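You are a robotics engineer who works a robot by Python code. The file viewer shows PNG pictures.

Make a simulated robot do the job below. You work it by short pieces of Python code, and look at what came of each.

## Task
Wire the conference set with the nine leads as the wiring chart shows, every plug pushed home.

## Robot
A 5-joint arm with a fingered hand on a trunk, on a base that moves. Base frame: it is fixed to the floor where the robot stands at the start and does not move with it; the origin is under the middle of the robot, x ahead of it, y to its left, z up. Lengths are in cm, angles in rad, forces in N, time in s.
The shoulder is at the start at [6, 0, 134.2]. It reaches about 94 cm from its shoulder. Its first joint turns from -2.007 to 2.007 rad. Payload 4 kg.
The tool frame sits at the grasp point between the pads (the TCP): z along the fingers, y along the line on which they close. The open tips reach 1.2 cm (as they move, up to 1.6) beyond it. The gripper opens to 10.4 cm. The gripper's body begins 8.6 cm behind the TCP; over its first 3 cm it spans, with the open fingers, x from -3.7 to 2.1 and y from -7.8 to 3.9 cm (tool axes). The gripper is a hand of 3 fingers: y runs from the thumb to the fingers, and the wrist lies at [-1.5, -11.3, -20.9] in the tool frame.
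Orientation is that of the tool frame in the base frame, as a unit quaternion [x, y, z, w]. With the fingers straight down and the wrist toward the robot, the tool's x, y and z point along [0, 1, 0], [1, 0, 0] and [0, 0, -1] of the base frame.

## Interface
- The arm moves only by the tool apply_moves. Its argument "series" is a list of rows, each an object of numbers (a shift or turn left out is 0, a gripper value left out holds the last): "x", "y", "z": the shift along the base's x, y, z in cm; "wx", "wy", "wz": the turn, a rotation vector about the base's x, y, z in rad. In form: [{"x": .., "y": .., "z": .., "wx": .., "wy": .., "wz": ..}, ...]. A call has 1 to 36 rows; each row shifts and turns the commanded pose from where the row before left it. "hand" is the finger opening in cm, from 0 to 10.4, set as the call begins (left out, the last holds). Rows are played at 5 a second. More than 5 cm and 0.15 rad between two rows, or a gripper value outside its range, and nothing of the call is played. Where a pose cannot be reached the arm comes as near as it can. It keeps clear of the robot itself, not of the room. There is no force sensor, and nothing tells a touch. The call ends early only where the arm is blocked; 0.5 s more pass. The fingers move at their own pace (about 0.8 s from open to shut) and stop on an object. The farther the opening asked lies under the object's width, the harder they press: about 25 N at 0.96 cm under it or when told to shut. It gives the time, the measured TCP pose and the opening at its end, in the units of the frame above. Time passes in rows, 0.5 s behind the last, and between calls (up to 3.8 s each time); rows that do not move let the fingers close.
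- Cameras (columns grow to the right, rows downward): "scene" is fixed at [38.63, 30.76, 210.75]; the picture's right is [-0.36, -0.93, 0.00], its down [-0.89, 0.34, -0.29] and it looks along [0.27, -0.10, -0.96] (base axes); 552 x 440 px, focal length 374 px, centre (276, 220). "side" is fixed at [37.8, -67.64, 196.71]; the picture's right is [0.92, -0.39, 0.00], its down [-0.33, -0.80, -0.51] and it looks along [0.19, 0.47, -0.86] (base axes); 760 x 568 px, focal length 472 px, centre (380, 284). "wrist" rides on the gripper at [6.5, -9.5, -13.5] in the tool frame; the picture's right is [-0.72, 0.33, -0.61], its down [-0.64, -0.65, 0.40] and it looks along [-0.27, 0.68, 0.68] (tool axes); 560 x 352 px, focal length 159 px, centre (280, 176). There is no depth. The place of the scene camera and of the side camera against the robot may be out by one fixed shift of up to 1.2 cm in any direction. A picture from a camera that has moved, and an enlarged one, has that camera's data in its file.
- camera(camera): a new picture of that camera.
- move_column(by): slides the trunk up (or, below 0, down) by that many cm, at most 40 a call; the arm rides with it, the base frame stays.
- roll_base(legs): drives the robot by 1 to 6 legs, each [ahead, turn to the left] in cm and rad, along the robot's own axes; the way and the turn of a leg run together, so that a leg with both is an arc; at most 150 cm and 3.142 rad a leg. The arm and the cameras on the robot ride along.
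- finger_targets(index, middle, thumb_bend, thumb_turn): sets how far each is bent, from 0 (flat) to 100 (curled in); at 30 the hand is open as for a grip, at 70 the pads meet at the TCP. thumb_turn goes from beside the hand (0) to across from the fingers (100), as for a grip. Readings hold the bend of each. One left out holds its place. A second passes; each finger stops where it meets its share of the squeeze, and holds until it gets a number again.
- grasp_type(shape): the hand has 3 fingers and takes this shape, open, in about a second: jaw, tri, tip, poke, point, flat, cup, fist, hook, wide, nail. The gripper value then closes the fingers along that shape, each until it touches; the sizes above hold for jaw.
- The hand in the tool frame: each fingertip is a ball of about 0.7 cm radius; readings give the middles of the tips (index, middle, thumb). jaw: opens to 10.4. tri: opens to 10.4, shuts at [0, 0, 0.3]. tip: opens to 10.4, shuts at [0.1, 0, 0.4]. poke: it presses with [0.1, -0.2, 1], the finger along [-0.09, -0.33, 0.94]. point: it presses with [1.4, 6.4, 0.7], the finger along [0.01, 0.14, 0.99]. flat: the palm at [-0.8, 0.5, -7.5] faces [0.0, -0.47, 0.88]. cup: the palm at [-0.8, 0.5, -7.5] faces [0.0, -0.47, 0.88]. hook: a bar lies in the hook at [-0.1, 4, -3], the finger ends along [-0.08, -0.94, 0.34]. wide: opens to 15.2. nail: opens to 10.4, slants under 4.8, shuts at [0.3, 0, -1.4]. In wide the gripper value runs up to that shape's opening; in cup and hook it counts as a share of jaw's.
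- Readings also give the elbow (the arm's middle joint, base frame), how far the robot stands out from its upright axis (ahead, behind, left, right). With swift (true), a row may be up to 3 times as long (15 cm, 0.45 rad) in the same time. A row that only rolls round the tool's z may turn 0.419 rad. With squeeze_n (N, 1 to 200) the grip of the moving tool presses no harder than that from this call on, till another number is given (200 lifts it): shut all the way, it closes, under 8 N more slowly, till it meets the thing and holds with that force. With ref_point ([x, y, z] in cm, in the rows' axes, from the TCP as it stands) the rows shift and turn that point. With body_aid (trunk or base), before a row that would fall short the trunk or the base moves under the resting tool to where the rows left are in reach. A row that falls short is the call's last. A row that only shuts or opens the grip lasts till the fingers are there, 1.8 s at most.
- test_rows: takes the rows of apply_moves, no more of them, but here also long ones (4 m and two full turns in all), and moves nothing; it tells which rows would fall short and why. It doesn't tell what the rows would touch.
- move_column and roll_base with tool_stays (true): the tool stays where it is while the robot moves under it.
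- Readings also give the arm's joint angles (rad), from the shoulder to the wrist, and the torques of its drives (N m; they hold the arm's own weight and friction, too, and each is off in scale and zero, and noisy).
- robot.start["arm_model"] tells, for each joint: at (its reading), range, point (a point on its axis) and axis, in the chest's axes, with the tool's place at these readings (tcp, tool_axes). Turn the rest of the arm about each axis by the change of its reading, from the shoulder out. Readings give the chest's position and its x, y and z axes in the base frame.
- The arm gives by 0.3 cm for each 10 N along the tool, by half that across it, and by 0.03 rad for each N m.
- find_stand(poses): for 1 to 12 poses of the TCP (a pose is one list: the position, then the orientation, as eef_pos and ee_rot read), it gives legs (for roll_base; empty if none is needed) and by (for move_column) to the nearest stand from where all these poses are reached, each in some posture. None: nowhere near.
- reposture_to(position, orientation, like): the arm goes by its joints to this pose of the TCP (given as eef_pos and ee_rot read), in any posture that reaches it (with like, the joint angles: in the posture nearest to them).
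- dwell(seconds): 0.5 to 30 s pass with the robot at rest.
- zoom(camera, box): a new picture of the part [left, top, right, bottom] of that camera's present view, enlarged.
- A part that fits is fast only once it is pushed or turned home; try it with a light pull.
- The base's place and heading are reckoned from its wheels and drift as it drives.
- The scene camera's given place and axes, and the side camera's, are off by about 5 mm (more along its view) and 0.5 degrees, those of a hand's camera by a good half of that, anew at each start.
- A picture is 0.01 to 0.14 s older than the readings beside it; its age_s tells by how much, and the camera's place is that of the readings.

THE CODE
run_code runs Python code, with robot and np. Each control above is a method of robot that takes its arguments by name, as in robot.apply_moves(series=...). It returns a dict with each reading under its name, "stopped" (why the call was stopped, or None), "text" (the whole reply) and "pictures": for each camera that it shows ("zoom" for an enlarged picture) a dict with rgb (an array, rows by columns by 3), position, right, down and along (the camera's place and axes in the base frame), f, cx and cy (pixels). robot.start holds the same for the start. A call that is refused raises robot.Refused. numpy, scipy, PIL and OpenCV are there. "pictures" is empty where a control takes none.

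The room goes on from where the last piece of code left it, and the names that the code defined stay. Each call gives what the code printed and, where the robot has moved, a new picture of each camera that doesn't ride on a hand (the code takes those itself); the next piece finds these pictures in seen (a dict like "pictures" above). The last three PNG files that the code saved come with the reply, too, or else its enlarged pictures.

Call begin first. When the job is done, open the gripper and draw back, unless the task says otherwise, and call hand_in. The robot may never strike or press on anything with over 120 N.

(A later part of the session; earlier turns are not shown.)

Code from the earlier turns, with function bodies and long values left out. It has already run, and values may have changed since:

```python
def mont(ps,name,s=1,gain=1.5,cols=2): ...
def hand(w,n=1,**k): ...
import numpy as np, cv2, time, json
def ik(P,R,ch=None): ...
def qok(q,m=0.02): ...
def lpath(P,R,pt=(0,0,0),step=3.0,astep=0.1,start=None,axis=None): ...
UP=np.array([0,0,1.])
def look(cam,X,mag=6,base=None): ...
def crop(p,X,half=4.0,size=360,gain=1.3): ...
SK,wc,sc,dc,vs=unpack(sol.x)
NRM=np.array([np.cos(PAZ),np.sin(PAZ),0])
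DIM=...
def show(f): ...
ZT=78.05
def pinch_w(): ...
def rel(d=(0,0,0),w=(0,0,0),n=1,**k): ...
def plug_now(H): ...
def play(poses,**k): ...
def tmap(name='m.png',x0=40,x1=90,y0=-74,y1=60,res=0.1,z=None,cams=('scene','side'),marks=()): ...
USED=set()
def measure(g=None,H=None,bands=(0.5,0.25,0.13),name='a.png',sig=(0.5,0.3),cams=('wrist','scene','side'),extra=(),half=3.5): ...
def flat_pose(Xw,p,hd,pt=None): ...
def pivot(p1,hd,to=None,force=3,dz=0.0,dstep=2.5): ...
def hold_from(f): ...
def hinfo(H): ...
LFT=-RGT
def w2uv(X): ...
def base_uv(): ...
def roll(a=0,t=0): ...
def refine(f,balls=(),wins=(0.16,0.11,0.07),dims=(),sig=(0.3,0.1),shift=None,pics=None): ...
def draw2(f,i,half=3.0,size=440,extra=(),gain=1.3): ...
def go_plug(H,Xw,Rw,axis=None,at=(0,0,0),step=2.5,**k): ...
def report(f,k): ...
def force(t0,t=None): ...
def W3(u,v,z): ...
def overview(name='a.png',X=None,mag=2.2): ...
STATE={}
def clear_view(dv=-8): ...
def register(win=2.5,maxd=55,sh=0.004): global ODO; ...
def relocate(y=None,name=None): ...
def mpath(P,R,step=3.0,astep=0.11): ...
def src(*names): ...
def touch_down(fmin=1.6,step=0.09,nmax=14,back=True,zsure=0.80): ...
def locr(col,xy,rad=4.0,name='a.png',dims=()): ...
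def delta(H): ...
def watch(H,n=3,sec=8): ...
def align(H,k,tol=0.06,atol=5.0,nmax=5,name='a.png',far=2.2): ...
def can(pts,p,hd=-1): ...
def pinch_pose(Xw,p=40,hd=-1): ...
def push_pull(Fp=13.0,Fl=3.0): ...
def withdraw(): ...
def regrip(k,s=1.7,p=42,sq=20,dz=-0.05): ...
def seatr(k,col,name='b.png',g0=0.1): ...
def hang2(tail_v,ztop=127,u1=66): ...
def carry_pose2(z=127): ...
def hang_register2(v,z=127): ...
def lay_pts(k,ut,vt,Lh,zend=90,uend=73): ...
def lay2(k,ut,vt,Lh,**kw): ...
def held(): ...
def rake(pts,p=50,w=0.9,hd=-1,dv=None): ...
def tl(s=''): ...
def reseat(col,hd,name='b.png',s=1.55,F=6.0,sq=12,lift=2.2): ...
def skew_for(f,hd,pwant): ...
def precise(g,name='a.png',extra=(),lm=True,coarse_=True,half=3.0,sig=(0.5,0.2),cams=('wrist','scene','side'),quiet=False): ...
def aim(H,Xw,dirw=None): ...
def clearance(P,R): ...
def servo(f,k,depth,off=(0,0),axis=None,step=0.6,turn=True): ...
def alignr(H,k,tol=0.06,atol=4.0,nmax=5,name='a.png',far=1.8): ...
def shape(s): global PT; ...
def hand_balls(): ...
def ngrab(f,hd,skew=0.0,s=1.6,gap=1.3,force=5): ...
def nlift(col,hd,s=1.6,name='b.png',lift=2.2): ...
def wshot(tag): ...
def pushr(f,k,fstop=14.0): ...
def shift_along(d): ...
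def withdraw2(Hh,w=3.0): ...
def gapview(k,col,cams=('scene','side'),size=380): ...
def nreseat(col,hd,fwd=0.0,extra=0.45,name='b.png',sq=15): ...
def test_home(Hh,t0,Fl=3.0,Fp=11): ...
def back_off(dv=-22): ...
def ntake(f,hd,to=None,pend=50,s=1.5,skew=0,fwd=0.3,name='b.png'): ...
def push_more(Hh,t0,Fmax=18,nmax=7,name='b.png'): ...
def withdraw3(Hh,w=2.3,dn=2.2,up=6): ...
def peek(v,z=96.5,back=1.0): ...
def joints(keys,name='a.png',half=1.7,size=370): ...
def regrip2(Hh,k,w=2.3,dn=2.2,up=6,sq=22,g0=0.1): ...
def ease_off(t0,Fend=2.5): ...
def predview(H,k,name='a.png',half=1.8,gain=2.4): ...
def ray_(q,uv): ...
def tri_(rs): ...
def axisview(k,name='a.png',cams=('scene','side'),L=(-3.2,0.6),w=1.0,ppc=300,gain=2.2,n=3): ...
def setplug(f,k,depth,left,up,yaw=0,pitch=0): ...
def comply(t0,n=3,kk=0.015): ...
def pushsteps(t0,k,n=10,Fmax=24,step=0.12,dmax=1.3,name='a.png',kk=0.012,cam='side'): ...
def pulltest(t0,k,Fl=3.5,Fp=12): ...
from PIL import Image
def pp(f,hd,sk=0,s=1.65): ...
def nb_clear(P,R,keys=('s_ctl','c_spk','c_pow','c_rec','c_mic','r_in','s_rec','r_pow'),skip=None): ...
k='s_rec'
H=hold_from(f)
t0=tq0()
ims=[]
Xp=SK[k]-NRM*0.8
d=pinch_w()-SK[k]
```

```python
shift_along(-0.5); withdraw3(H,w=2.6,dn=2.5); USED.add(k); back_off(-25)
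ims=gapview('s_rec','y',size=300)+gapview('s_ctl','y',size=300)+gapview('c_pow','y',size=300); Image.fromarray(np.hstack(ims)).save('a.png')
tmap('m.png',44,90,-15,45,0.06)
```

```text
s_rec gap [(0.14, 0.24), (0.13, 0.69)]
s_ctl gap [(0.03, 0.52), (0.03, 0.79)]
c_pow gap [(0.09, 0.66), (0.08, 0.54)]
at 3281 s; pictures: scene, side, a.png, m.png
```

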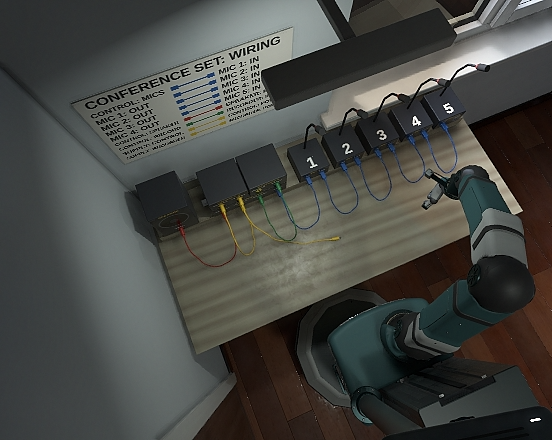

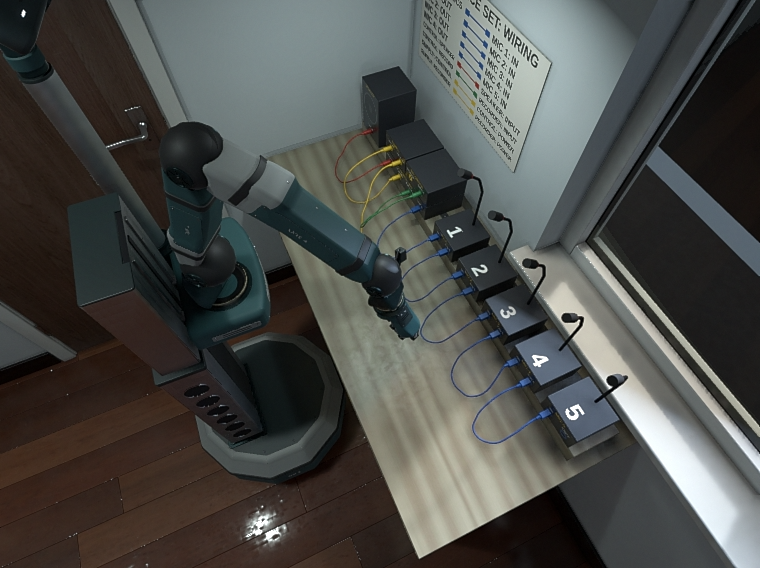

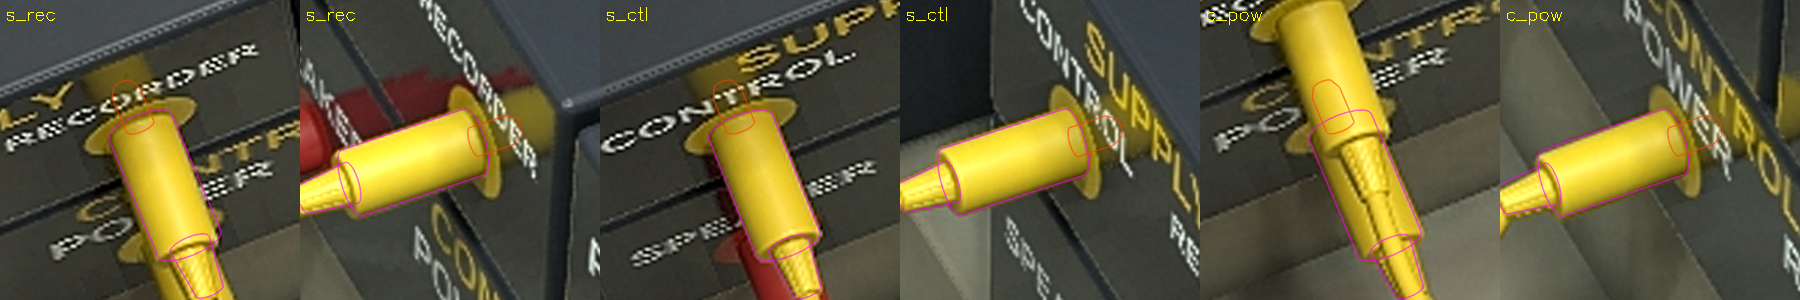

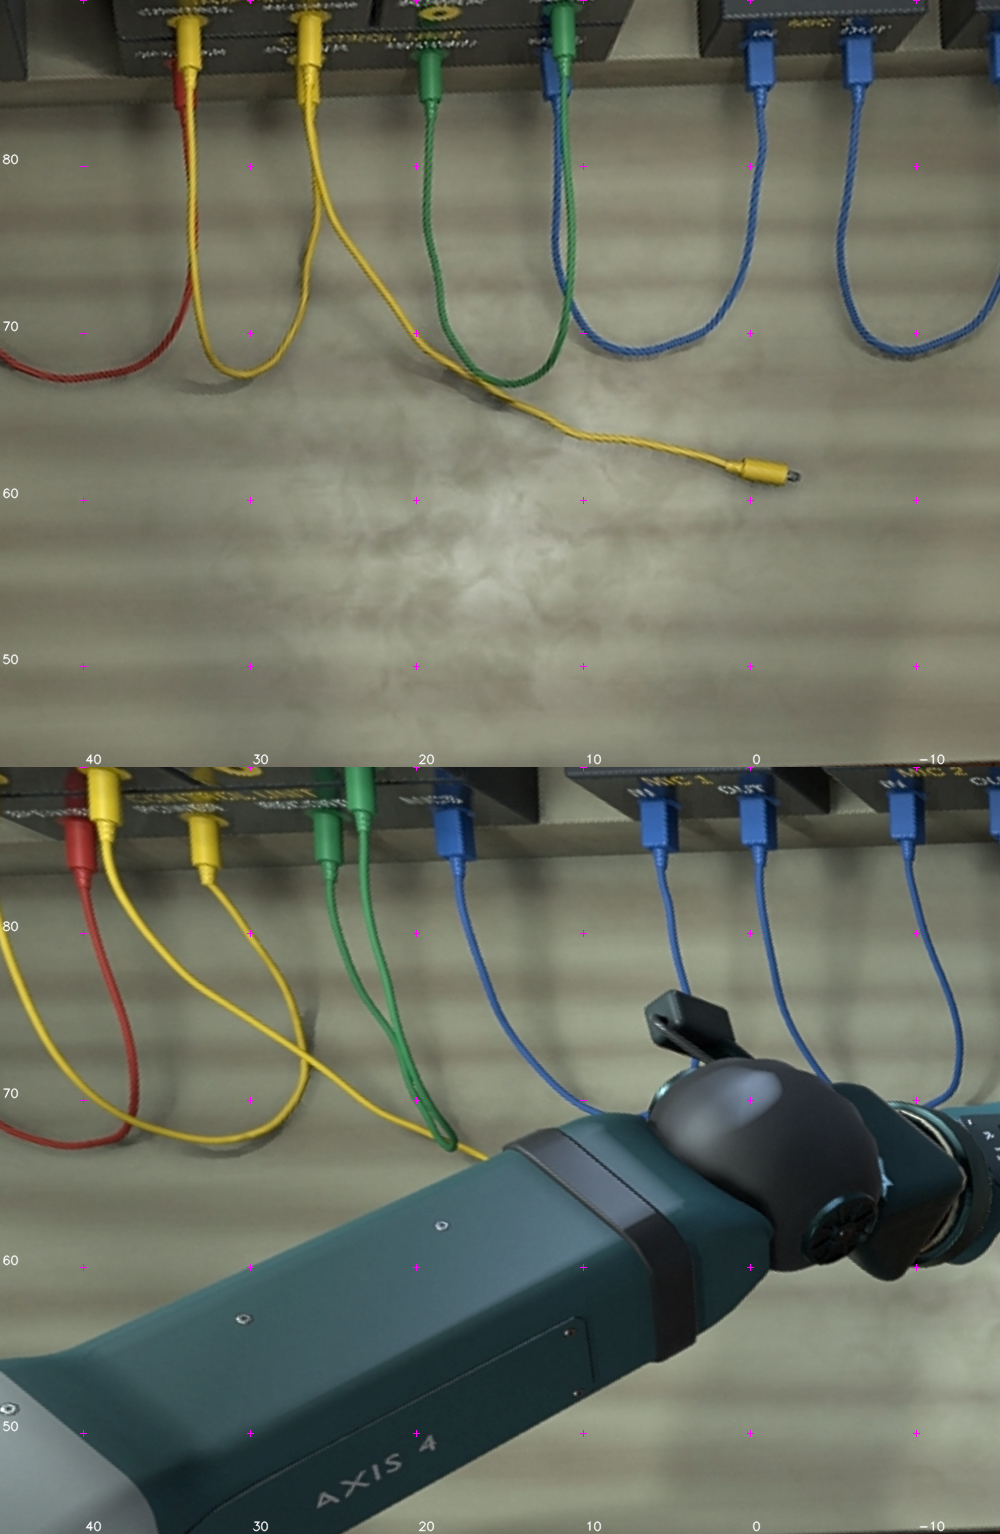

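```python
roll(-12); relocate(10); clear_view(30)
fy=locr('y',(61.7,-1.0),name='a.png'); print(pp(fy,-1,s=1.5))
for to in [(61,2),(60,4),(59,5)]:
    P,R,az=flat_pose(np.array([*to,ZT+0.8]),np.radians(47),-1); q=ik(P,R); print(to,np.degrees(az).round(1),qok(q),q)
```

```text
1 0.98 [ 0.1 -0.1]; 2 0.98 [ 0.2 -0.3]; 3 0.94 [ 0.2 -0.4]; coarse 0.004
register 12/12 shift [-0.26  0.37  0.1 ] rot [-0.    -0.001 -0.001]
(array([ 7.472, -2.813]), np.float64(-0.02604702096962308)) [13.47  -2.969]
found [  61.65   -0.7  -102.      0.82]
y X [61.475 -1.964 78.685] az/pitch/roll deg [-99.3   0.3   0. ] sd [0.01  0.012 0.023 0.01  0.014 0.004] rms [0.1  0.09] n [1088, 1378]
y X [61.48  -1.986 78.676] az/pitch/roll deg [-99.4   0.4   0.2] sd [0.01  0.01  0.035 0.01  0.02  0.005] rms [0.69 0.68] n [25, 21]
(np.float64(97.0), True, array([ 0.013,  0.822,  0.   ,  2.173,  0.   , -0.509,  0.2  ]))
(61, 2) -40.9 True [-0.114  0.915  0.     2.276  0.    -0.997 -0.998]
(60, 4) -38.3 True [-0.159  0.914  0.     2.298  0.    -1.018 -0.998]
(59, 5) -36.9 True [-0.184  0.913  0.     2.322  0.    -1.041 -0.998]
at 3290 s; pictures: scene, side, a.png
```

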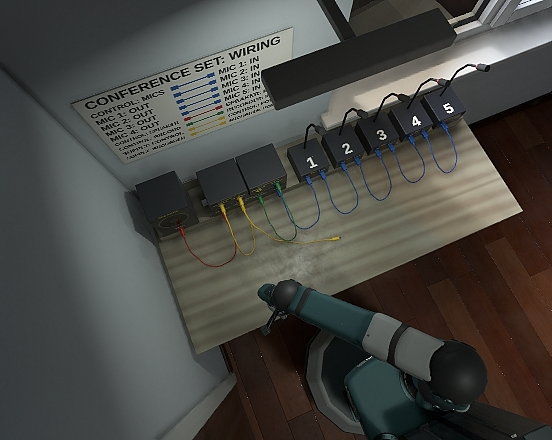

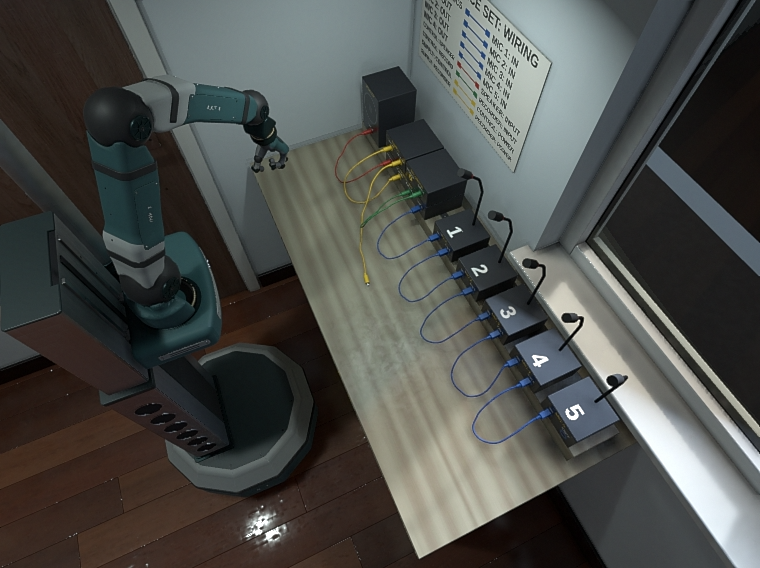

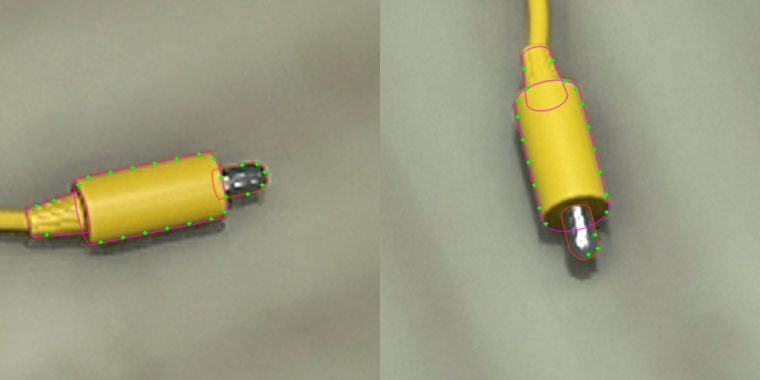

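```python
H=ntake(fy,-1,to=(60,3),pend=47,s=1.5,fwd=0.1)
```

```text
p 97.0 q [ 0.013  0.731  0.     2.206  0.    -0.452  0.2  ]
wrist sees it shifted by [ 0.067 -0.094  0.007] n [4143] rms [0.07]
touch 1.22:0.5 1.09:0.8 1.25:-0.1 1.01:0.3 0.79:0.4 0.80:0.1 0.85:0.4 0.58:1.7 0.56:1.5 0.59:6.4
down index [ 0.18  1.97 -1.41] thumb [ 0.23 -2.05 -1.53] gap 4.02 [71.0, 93.0, 50.0, 100.0]
shut index [ 0.42  0.68 -1.39] thumb [ 0.22 -1.74 -1.65] gap 2.44 [76.0, 96.0, 50.0, 100.0]
pivot [ 96.928 -99.483] [ 47.134 -39.484] [60.025  3.243 78.863]
t 3309.3 pos [60.11, 2.08, 78.0] w 0.93 bend [76.0, 100.0, 50.0, 100.0] tips [[0.42, 0.68, -1.39], [-0.87, -0.14, -5.67], [0.22, -1.74, -1.65]] stop None
touch 0.80:3.4 0.77:5.0
open index [ 0.37  0.96 -1.45] thumb [ 0.15 -2.13 -1.62] gap 3.10 [75.0, 100.0, 50.0, 100.0]
touch 0.74:4.5
shut index [ 0.36  0.98 -1.51] thumb [ 0.28 -1.6  -1.63] gap 2.58 [75.0, 98.0, 50.0, 100.0]
up index [ 0.31  0.91 -1.28] thumb [ 0.22 -1.41 -1.48] gap 2.33 [75.0, 100.0, 50.0, 100.0]
y X [60.892  2.01  80.735] az/pitch/roll deg [-45.8  11.6   0.7] sd [0.013 0.013 0.027 0.01  0.011 0.01 ] rms [0.12 0.27 0.21] n [2222, 354, 866]
y X [60.893  2.01  80.744] az/pitch/roll deg [-45.8  10.5   0.6] sd [0.01  0.01  0.023 0.01  0.013 0.008] rms [1.01 0.31 0.42] n [8, 11, 17]
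in hand: X [-0.853 -0.351 -0.639] p 57.6 skew -6.2 roll 0.5
delta,s (0.03, 1.34)
at 3321 s; pictures: scene, side, b.png
```

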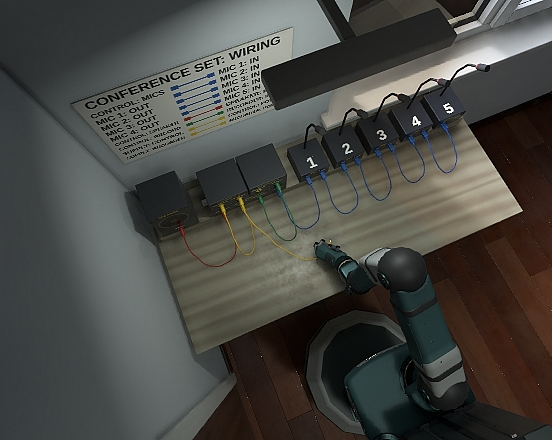

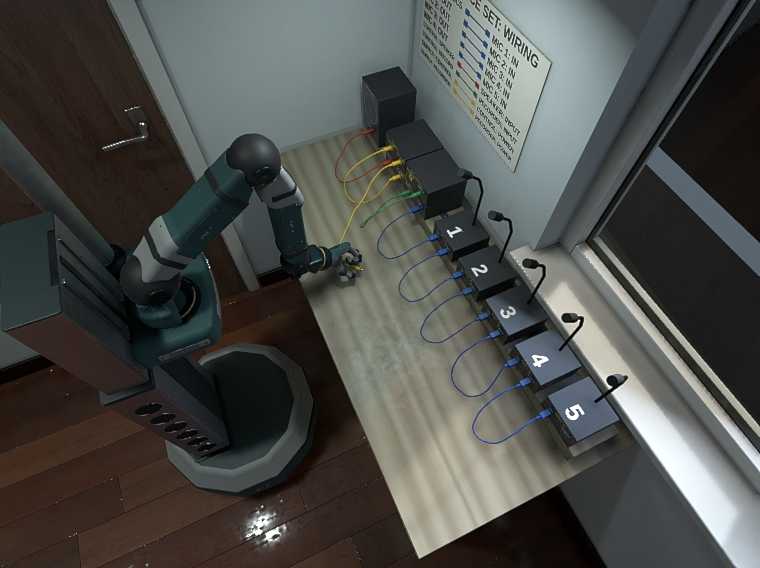

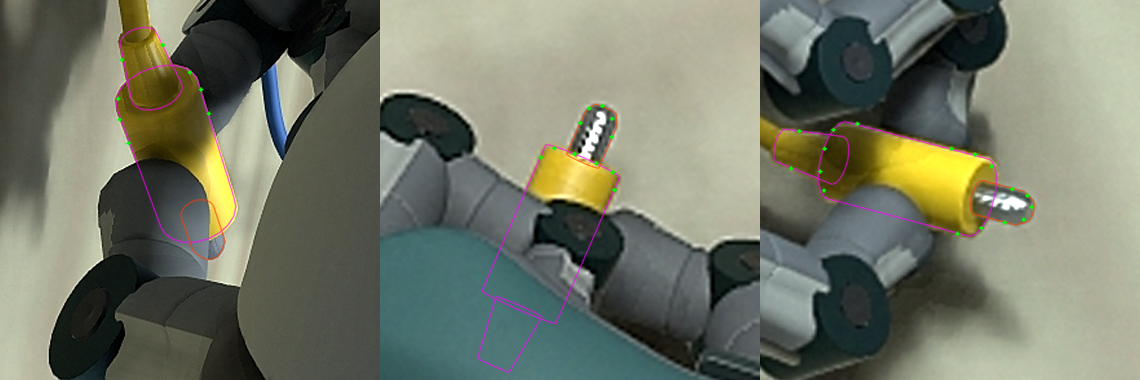

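```python
z=pinch_w()[2]-ZT; rel([0,0,1.15-z],n=3); hand(0,squeeze_n=5); touch_down(fmin=2.5,back=False,zsure=1.0); rel([0,0,0.1])
pivot(np.radians(42),-1,to=(60,4),force=5)
H=nreseat('y',-1,fwd=-0.4,sq=17)
```

```text
touch 1.11:0.1 1.02:-1.8 0.93:0.3 0.81:1.0 0.80:3.6
pivot [ 47.035 -39.7  ] [ 41.928 -35.495] [60.001  4.075 78.907]
t 3328.8 pos [60.21, 2.93, 78.15] w 0.75 bend [75.0, 97.0, 50.0, 100.0] tips [[0.5, 0.86, -1.25], [-0.86, -0.39, -5.41], [0.21, -1.51, -1.51]] stop None
touch 0.84:2.1 0.80:5.4
open index [ 0.26  1.28 -1.41] thumb [ 0.16 -1.98 -1.53] gap 3.26 [74.0, 99.0, 50.0, 100.0]
touch 0.59:-0.1 0.69:5.3
shut index [ 0.38  0.98 -1.39] thumb [ 0.15 -1.45 -1.47] gap 2.44 [74.0, 98.0, 50.0, 100.0]
up index [ 0.4   0.88 -1.41] thumb [ 0.17 -1.38 -1.36] gap 2.27 [75.0, 100.0, 50.0, 100.0]
y X [60.126  3.514 80.499] az/pitch/roll deg [-42.3   2.    0.2] sd [0.016 0.017 0.031 0.01  0.006 0.01 ] rms [0.18 0.25 0.21] n [4271, 208, 882]
y X [60.112  3.5   80.492] az/pitch/roll deg [-41.    0.8  -0.1] sd [0.011 0.012 0.025 0.01  0.009 0.009] rms [0.83 0.28 0.47] n [12, 8, 16]
in hand: X [-0.043 -0.438 -0.794] p 42.8 skew -5.5 roll 0.5
delta,s (0.16, 0.67)
at 3340 s; pictures: scene, side, b.png
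```

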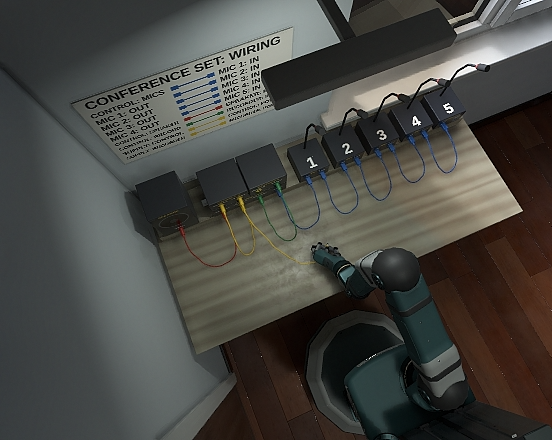

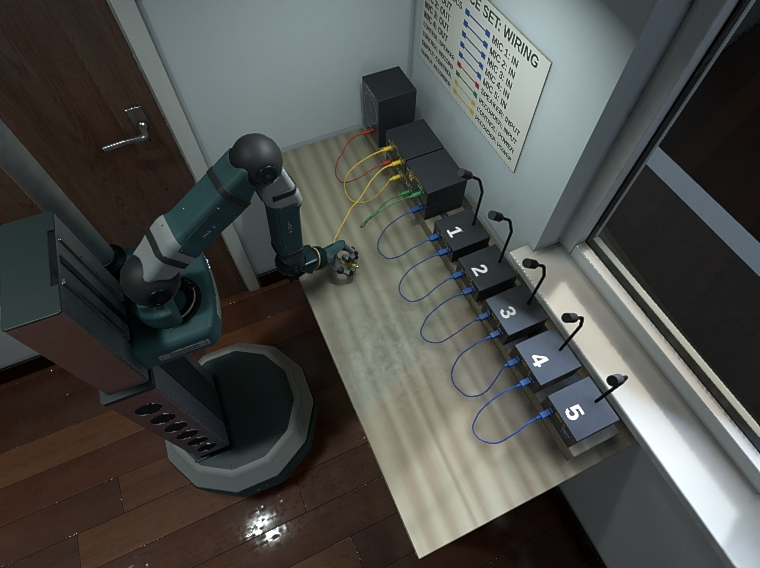

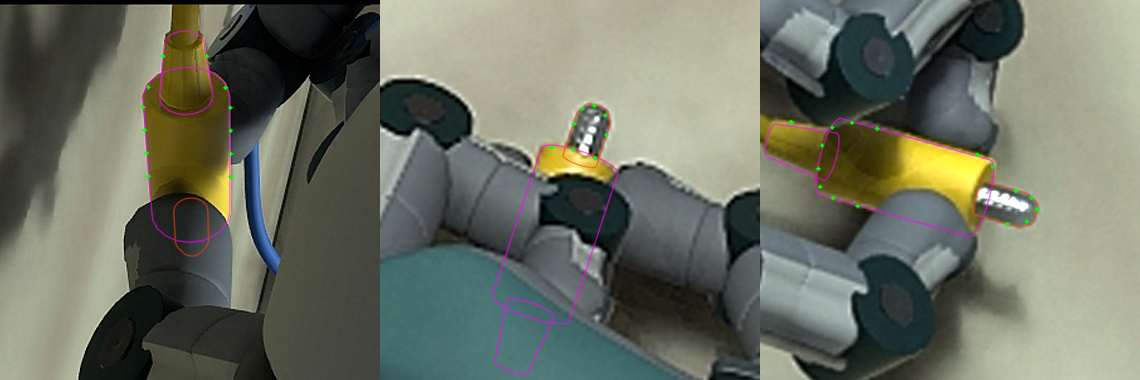

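```python
z=pinch_w()[2]-ZT; rel([0,0,1.15-z],n=3); hand(0,squeeze_n=5); touch_down(fmin=2.0,back=False,zsure=1.0); rel([0,0,0.15])
g=plug_now(H); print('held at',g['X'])
hand(DIM['y']['W']+0.9,squeeze_n=5); rel(n=3); tl('open')
def where(g,name='a.png'):
    g=dict(g); g['X']=g['X'].copy(); g['X'][2]=ZT+0.63
    f2=measure(g,name=None); f2=refine(f2,hand_balls()); show(f2); H_=hold_from(f2); hinfo(H_); print('delta,s',delta(H_),'pinch',pinch_w())
    mont([draw2(f2,i,3.5,420,gain=1.7) for i in range(3)],name,1,1,3); return f2
f2=where(g); print(src('measure'))
```

```text
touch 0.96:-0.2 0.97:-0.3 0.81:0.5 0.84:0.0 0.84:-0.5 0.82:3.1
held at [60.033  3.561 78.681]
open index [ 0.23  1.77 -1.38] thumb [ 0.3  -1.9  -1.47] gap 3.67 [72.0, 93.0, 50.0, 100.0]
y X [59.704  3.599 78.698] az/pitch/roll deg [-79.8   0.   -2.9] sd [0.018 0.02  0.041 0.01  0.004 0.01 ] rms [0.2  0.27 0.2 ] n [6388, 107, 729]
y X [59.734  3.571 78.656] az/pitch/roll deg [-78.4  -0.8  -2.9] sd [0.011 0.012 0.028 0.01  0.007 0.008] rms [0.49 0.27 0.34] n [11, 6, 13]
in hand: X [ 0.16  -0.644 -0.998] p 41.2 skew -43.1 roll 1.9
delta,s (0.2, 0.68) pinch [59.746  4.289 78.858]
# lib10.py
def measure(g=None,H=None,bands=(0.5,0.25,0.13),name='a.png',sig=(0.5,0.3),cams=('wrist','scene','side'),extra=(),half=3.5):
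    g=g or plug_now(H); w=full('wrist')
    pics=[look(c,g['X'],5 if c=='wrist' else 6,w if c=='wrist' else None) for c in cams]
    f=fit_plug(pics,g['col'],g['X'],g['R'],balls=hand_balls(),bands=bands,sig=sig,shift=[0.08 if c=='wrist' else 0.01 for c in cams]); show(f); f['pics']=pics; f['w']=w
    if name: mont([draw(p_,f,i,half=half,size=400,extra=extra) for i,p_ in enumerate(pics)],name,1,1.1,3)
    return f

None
at 3348 s; pictures: scene, side, a.png
```

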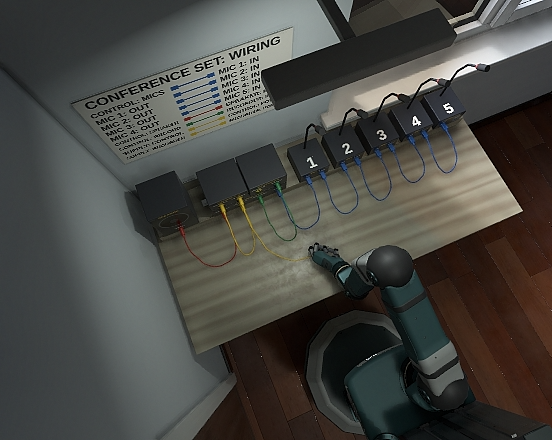

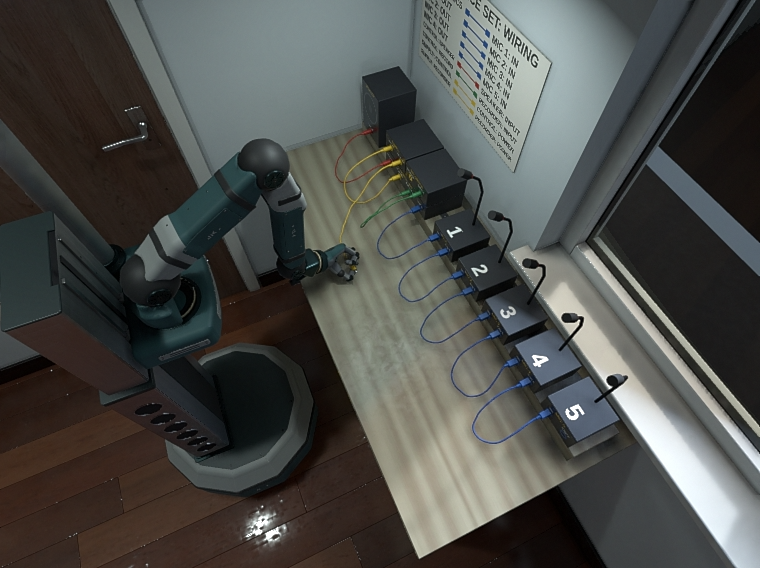

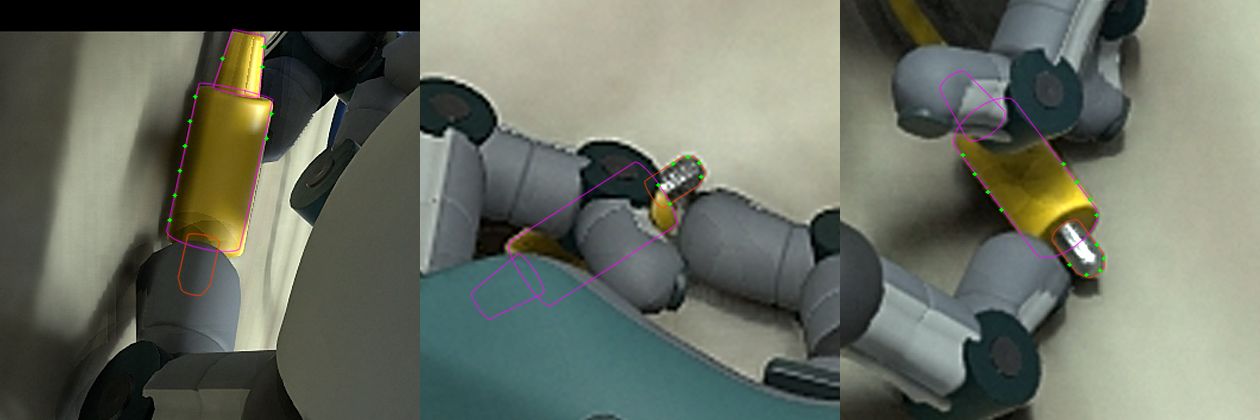

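```python
hand(3.6,squeeze_n=3); rel(n=2); rel([0,0,5],n=5); rel([0,0,5],n=2); clear_view(30)
fy=locr('y',(59.7,4.8),name='a.png'); print(pp(fy,-1,s=1.9)); tmap('m.png',44,90,-15,45,0.08)
```

```text
found [ 59.4    4.85 -78.     0.86]
y X [59.615  3.572 78.684] az/pitch/roll deg [-79.2   0.1   0. ] sd [0.01  0.012 0.023 0.01  0.014 0.005] rms [0.1  0.11] n [1088, 1365]
y X [59.635  3.556 78.638] az/pitch/roll deg [-79.2  -0.8  -0.3] sd [0.009 0.011 0.031 0.01  0.019 0.005] rms [0.59 0.59] n [24, 24]
(np.float64(87.6), True, array([-0.125,  0.8  ,  0.   ,  2.216,  0.   , -0.522, -0.07 ]))
at 3358 s; pictures: scene, side, a.png, m.png
```

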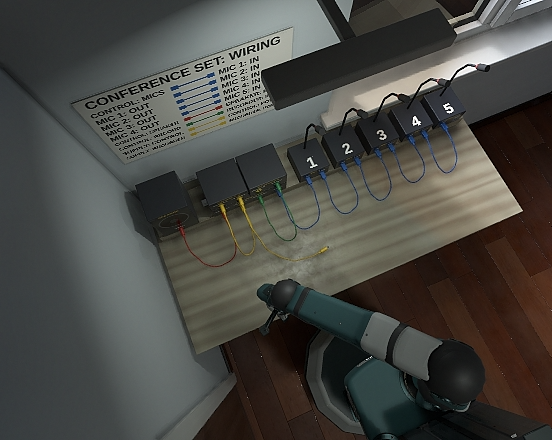

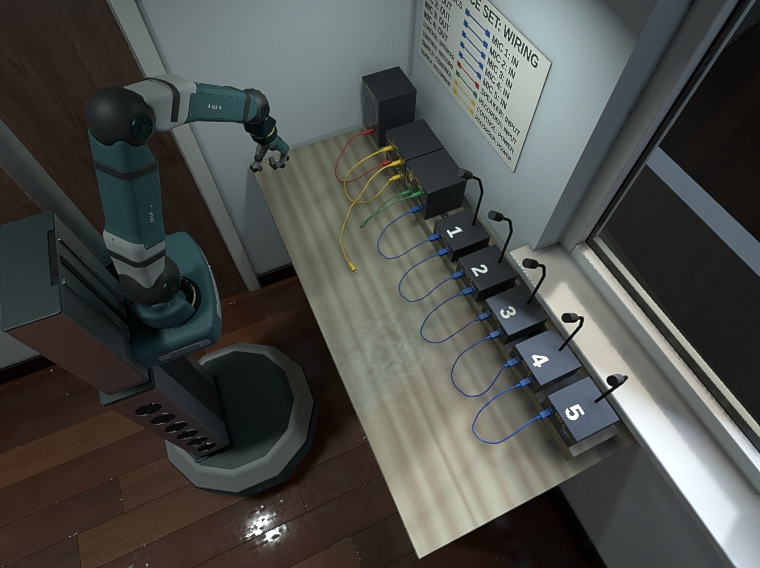

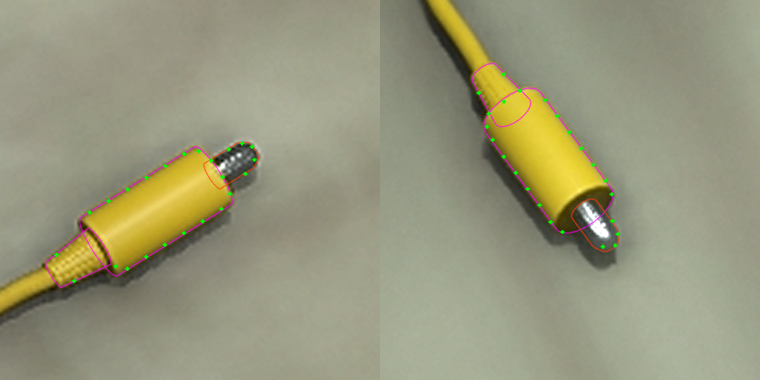

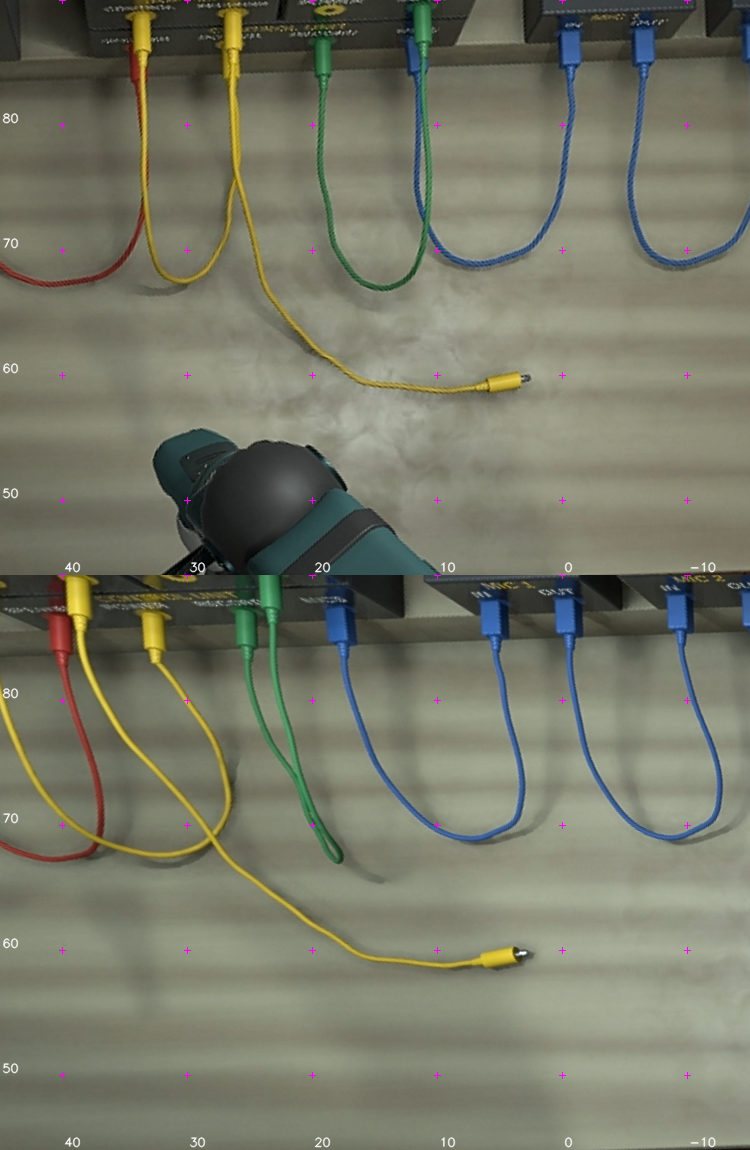

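```python
ngrab(fy,-1,s=1.8,gap=1.1); rel([0,0,0.08]); pivot(np.radians(42),-1,to=(61,7),force=5)
hand(0,squeeze_n=16); rel(n=1); H=nlift('y',-1)
```

```text
p 87.5 q [-0.123  0.707  0.     2.249  0.    -0.462 -0.073]
wrist sees it shifted by [ 0.009 -0.105 -0.002] n [4575] rms [0.05]
touch 1.23:0.1 0.86:0.5 0.96:1.2 0.96:0.2 0.82:0.8 0.78:-0.5 0.73:2.8
down index [ 0.24  1.91 -1.38] thumb [ 0.27 -2.06 -1.46] gap 3.97 [72.0, 93.0, 50.0, 100.0]
shut index [ 0.39  0.74 -1.33] thumb [ 0.28 -1.58 -1.59] gap 2.34 [75.0, 97.0, 50.0, 100.0]
pivot [ 87.416 -79.262] [ 42.332 -32.658] [60.756  6.978 78.785]
t 3376.7 pos [61.05, 5.87, 78.02] w 0.68 bend [75.0, 100.0, 50.0, 100.0] tips [[0.42, 0.76, -1.31], [-0.86, -0.26, -5.75], [0.05, -1.55, -1.43]] stop None
up index [ 0.58  0.77 -1.3 ] thumb [ 0.28 -1.26 -1.52] gap 2.06 [75.0, 100.0, 50.0, 100.0]
y X [62.128  6.122 81.455] az/pitch/roll deg [-26.5  21.9  -0.9] sd [0.016 0.012 0.025 0.01  0.019 0.015] rms [0.15 0.19 0.16] n [893, 477, 976]
y X [62.131  6.111 81.433] az/pitch/roll deg [-27.   21.8  -0.7] sd [0.01  0.01  0.021 0.01  0.014 0.011] rms [0.68 0.35 0.13] n [6, 11, 15]
in hand: X [-1.143 -0.101 -0.604] p 64.1 skew 5.2 roll -1.2
delta,s (0.04, 1.77)
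at 3379 s; pictures: scene, side, b.png
```

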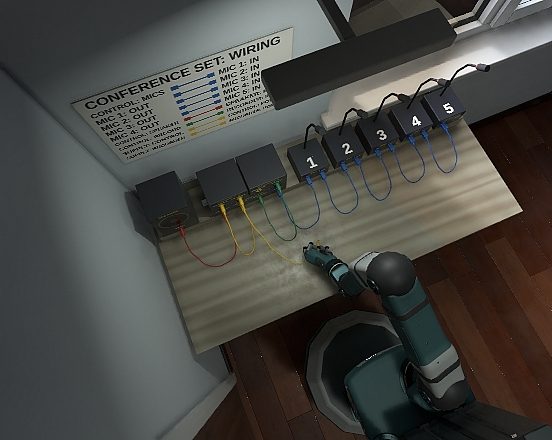

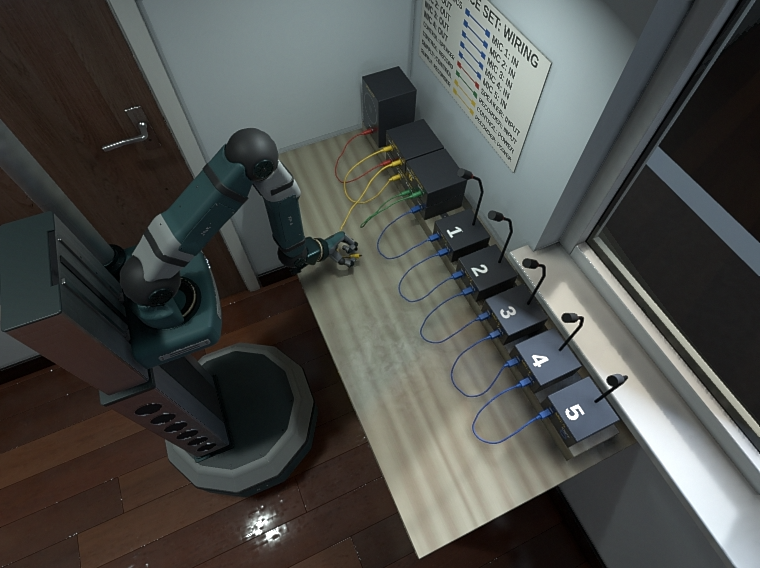

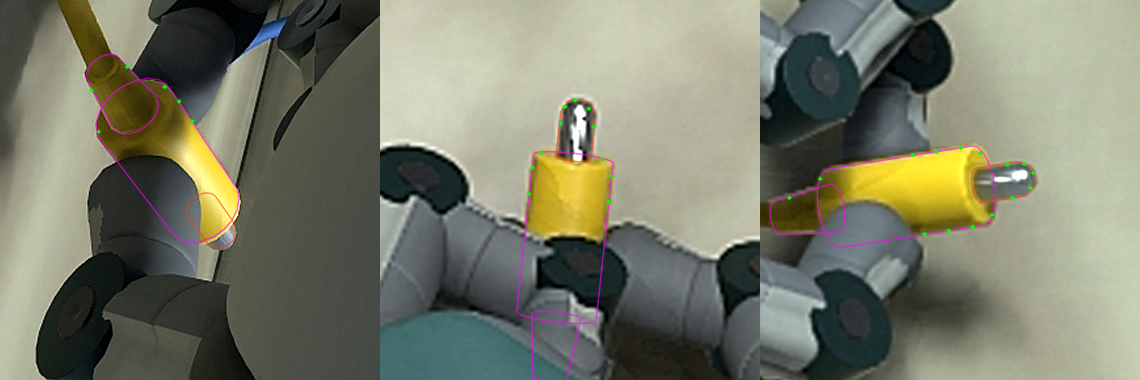

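```python
H=nreseat('y',-1,fwd=0.0,extra=0.3,sq=17)
```

```text
touch 0.86:0.0 0.91:3.1
open index [ 0.34  1.47 -1.37] thumb [ 0.31 -1.62 -1.37] gap 3.09 [73.0, 95.0, 50.0, 100.0]
touch 0.89:0.5 0.90:1.5 0.72:0.5 0.66:2.7
shut index [ 0.37  1.08 -1.34] thumb [ 0.16 -1.27 -1.62] gap 2.38 [74.0, 98.0, 50.0, 100.0]
up index [ 0.47  1.11 -1.34] thumb [ 0.3  -1.35 -1.5 ] gap 2.47 [74.0, 100.0, 50.0, 100.0]
y X [62.283  5.773 80.668] az/pitch/roll deg [-36.   -0.2  -0. ] sd [0.012 0.013 0.028 0.01  0.016 0.01 ] rms [0.12 0.22 0.2 ] n [1275, 587, 1059]
y X [62.288  5.763 80.639] az/pitch/roll deg [-36.1  -0.2   0. ] sd [0.01  0.01  0.022 0.01  0.015 0.008] rms [0.74 0.11 0.34] n [3, 16, 17]
in hand: X [-0.819 -0.135  0.174] p 42.0 skew -3.5 roll 0.1
delta,s (0.17, 1.99)
at 3391 s; pictures: scene, side, b.png
```

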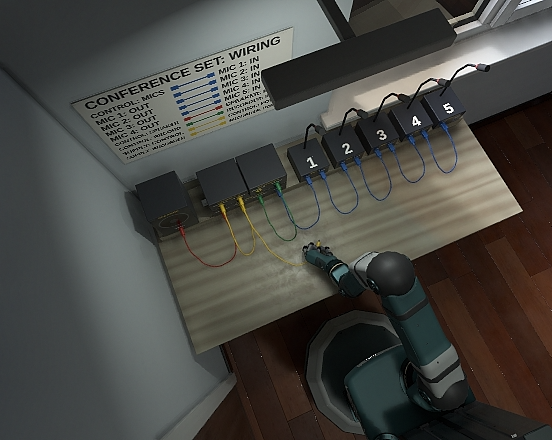

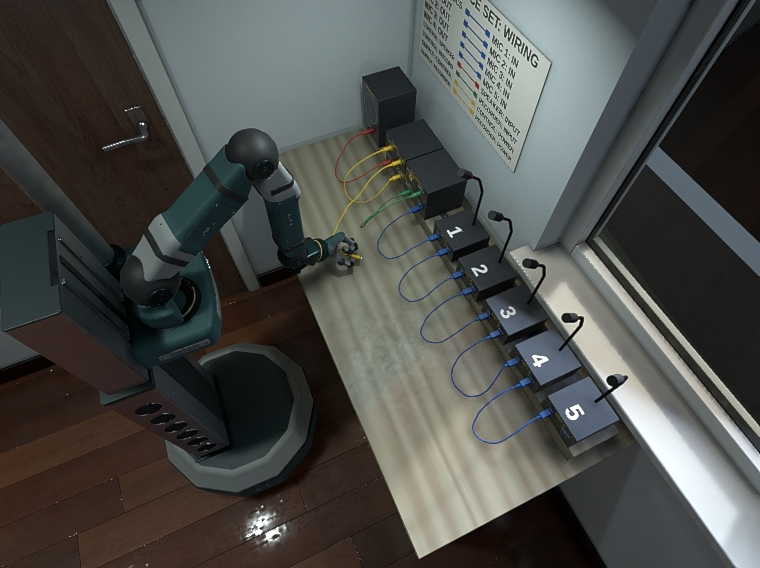

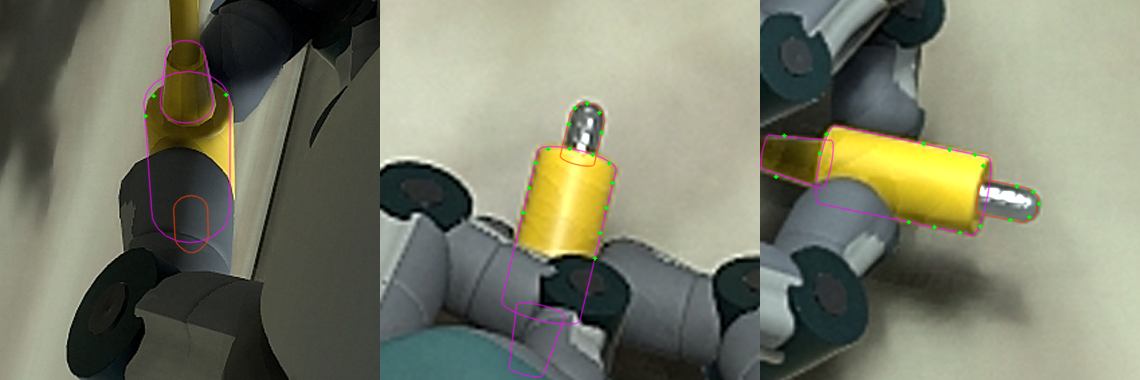

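```python
hand(0,squeeze_n=19); g=plug_now(H); u_,v_=w2uv(g['X'])[:2]; print(u_,v_)
go_plug(H,W3(61,v_+5,88),g['R'],axis='roll'); tl()
play(mpath(*aim(H,W3(63,16,93.5)))); tl(); print(base_uv())
f=precise(plug_now(H),lm=False); H2=hold_from(f); hinfo(H2); print(delta(H2))
```

```text
62.325111750538255 3.567129330729452
 index [ 0.32  1.14 -1.39] thumb [ 0.3  -1.35 -1.5 ] gap 2.49 [74.0, 100.0, 50.0, 100.0]
 index [ 0.32  1.14 -1.39] thumb [ 0.3  -1.35 -1.5 ] gap 2.49 [74.0, 100.0, 50.0, 100.0]
(array([ 7.454, -2.713]), np.float64(-0.02604702096962308))
y X [62.531 18.32  93.605] az/pitch/roll deg [  3.5   1.3 -31.8] sd [0.01  0.01  0.02  0.01  0.013 0.011] rms [0.53 0.3  0.29] n [4, 17, 13]
in hand: X [-0.962 -0.084  0.257] p 44.2 skew -2.9 roll -0.0
(0.27, 2.1)
at 3396 s; pictures: scene, side, a.png
```

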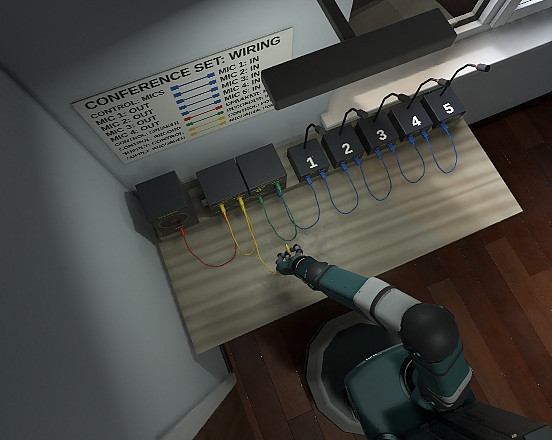

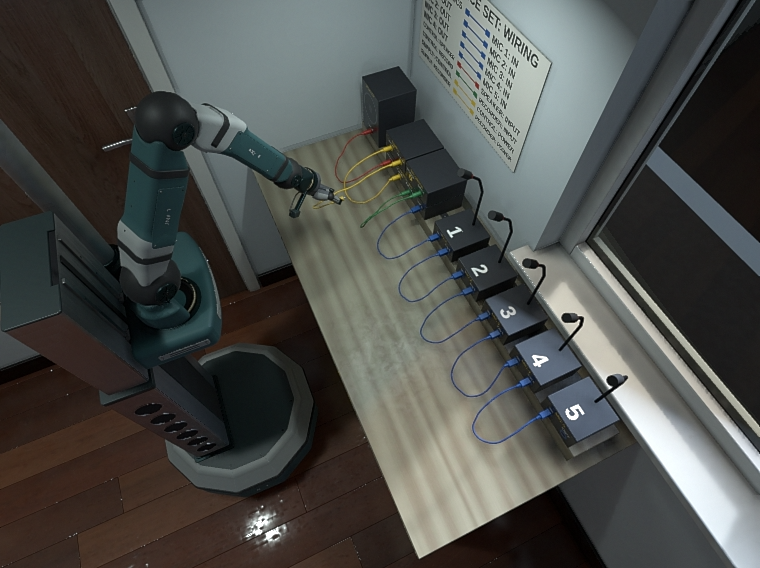

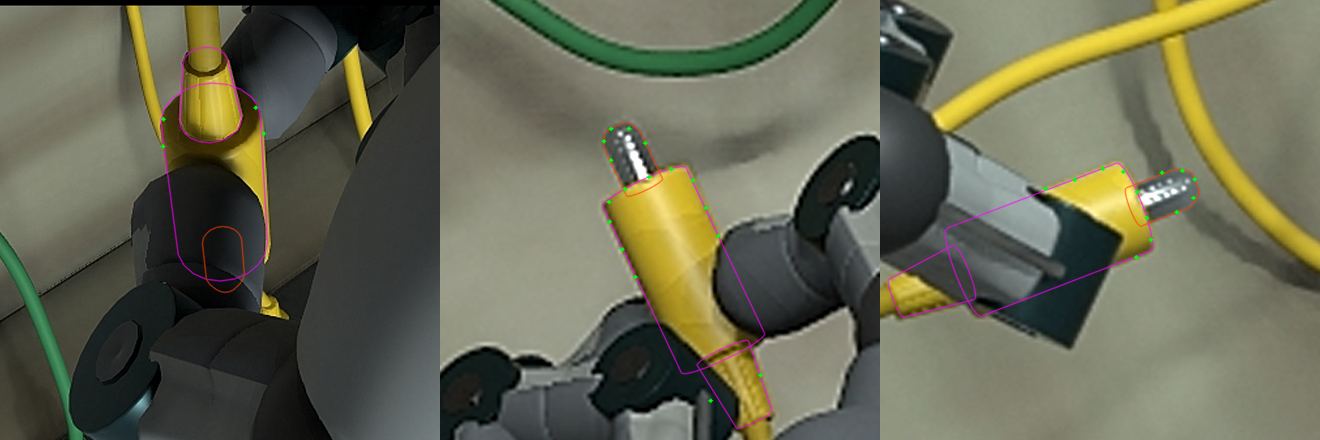

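```python
H=H2; k='r_pow'; roll(12); print(base_uv())
P,R=aim(H,SK[k]); print(ik(P,R),nb_clear(P,R),clearance(P,R))
play(lpath(*aim(H,SK[k]-NRM*5.5+UP*0.3),pt=H['X'],step=1.5)); tl(); register(win=2)
f=precise(plug_now(H)); H=hold_from(f); hinfo(H); print(delta(H)); report(f,k)
```

```text
(array([19.469, -3.075]), np.float64(-0.02594702274310201))
[-0.415  0.667  0.     1.807  0.     0.043 -1.698] {'s_ctl': 7.1, 'c_spk': 9.2, 'c_pow': 4.4, 'c_rec': 4.5, 'c_mic': 8.0, 'r_in': 3.2, 's_rec': 0.8, 'panel': 1.3} {'u': np.float64(83.6), 'v': np.float64(23.8), 'z': np.float64(89.9)}
 index [ 0.29  1.06 -1.26] thumb [ 0.22 -1.2  -1.53] gap 2.28 [74.0, 100.0, 50.0, 100.0]
register 4/4 shift [-0.08  0.15 -0.03] rot [-0.    -0.    -0.003]
lm ['r_in*', 'c_mic*', 'c_rec*', 'm1i*'] [0.2 0.2 0.1 0.1] [-0.003  0.008 -0.039 -0.    -0.    -0.   ]
y X [78.594 19.878 92.883] az/pitch/roll deg [  5.3  16.  -32.1] sd [0.015 0.012 0.023 0.01  0.011 0.019] rms [0.64 0.37 0.55] n [2, 13, 9]
in hand: X [-1.389 -0.41  -0.224] p 59.3 skew -8.2 roll 1.4
(0.17, 2.04)
r_pow: tip depth -4.76 left 0.240 up 1.478 | yaw 3.4 pitch 16.0 roll -32.1 | body gap 5.62
at 3399 s; pictures: scene, side, a.png
```

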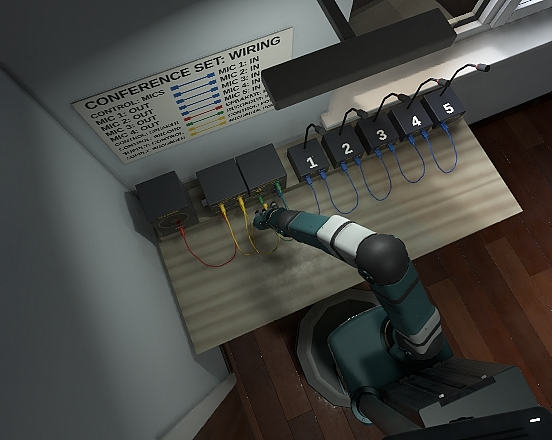

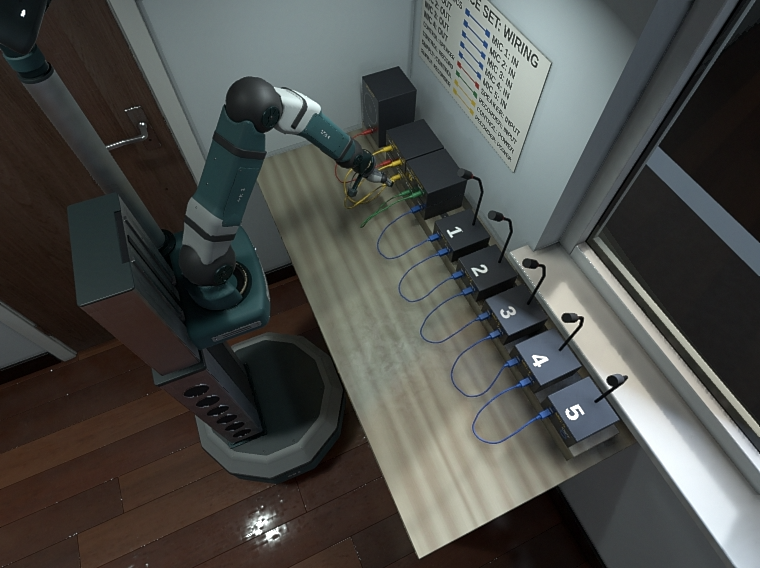

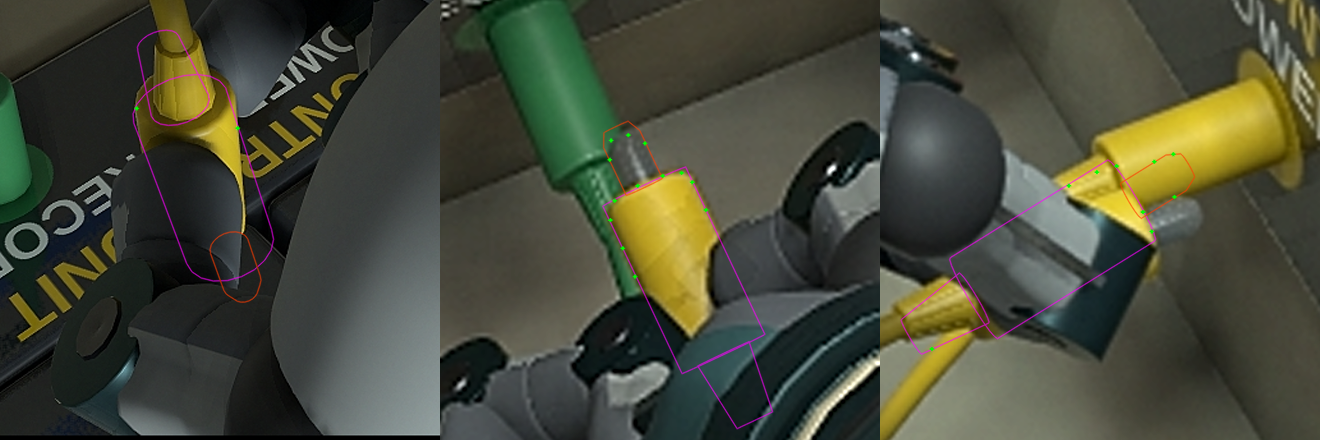

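```python
H=H2; hand(0,squeeze_n=22); nl=H['d']['nl']
play(lpath(*aim(H,SK[k]-NRM*(nl+1.6)),pt=H['X'],step=1.0)); rel(n=1); tl()
g=predview(H,k); overview('b.png',X=SK[k]-NRM*4,mag=6)
```

```text
index [ 0.29  1.06 -1.26] thumb [ 0.26 -1.3  -1.51] gap 2.37 [74.0, 100.0, 50.0, 100.0]
r_pow: tip depth -1.63 left -0.058 up -0.092 | yaw -0.4 pitch -0.0 roll -32.6 | body gap 2.53
at 3401 s; pictures: scene, side, a.png, b.png
```

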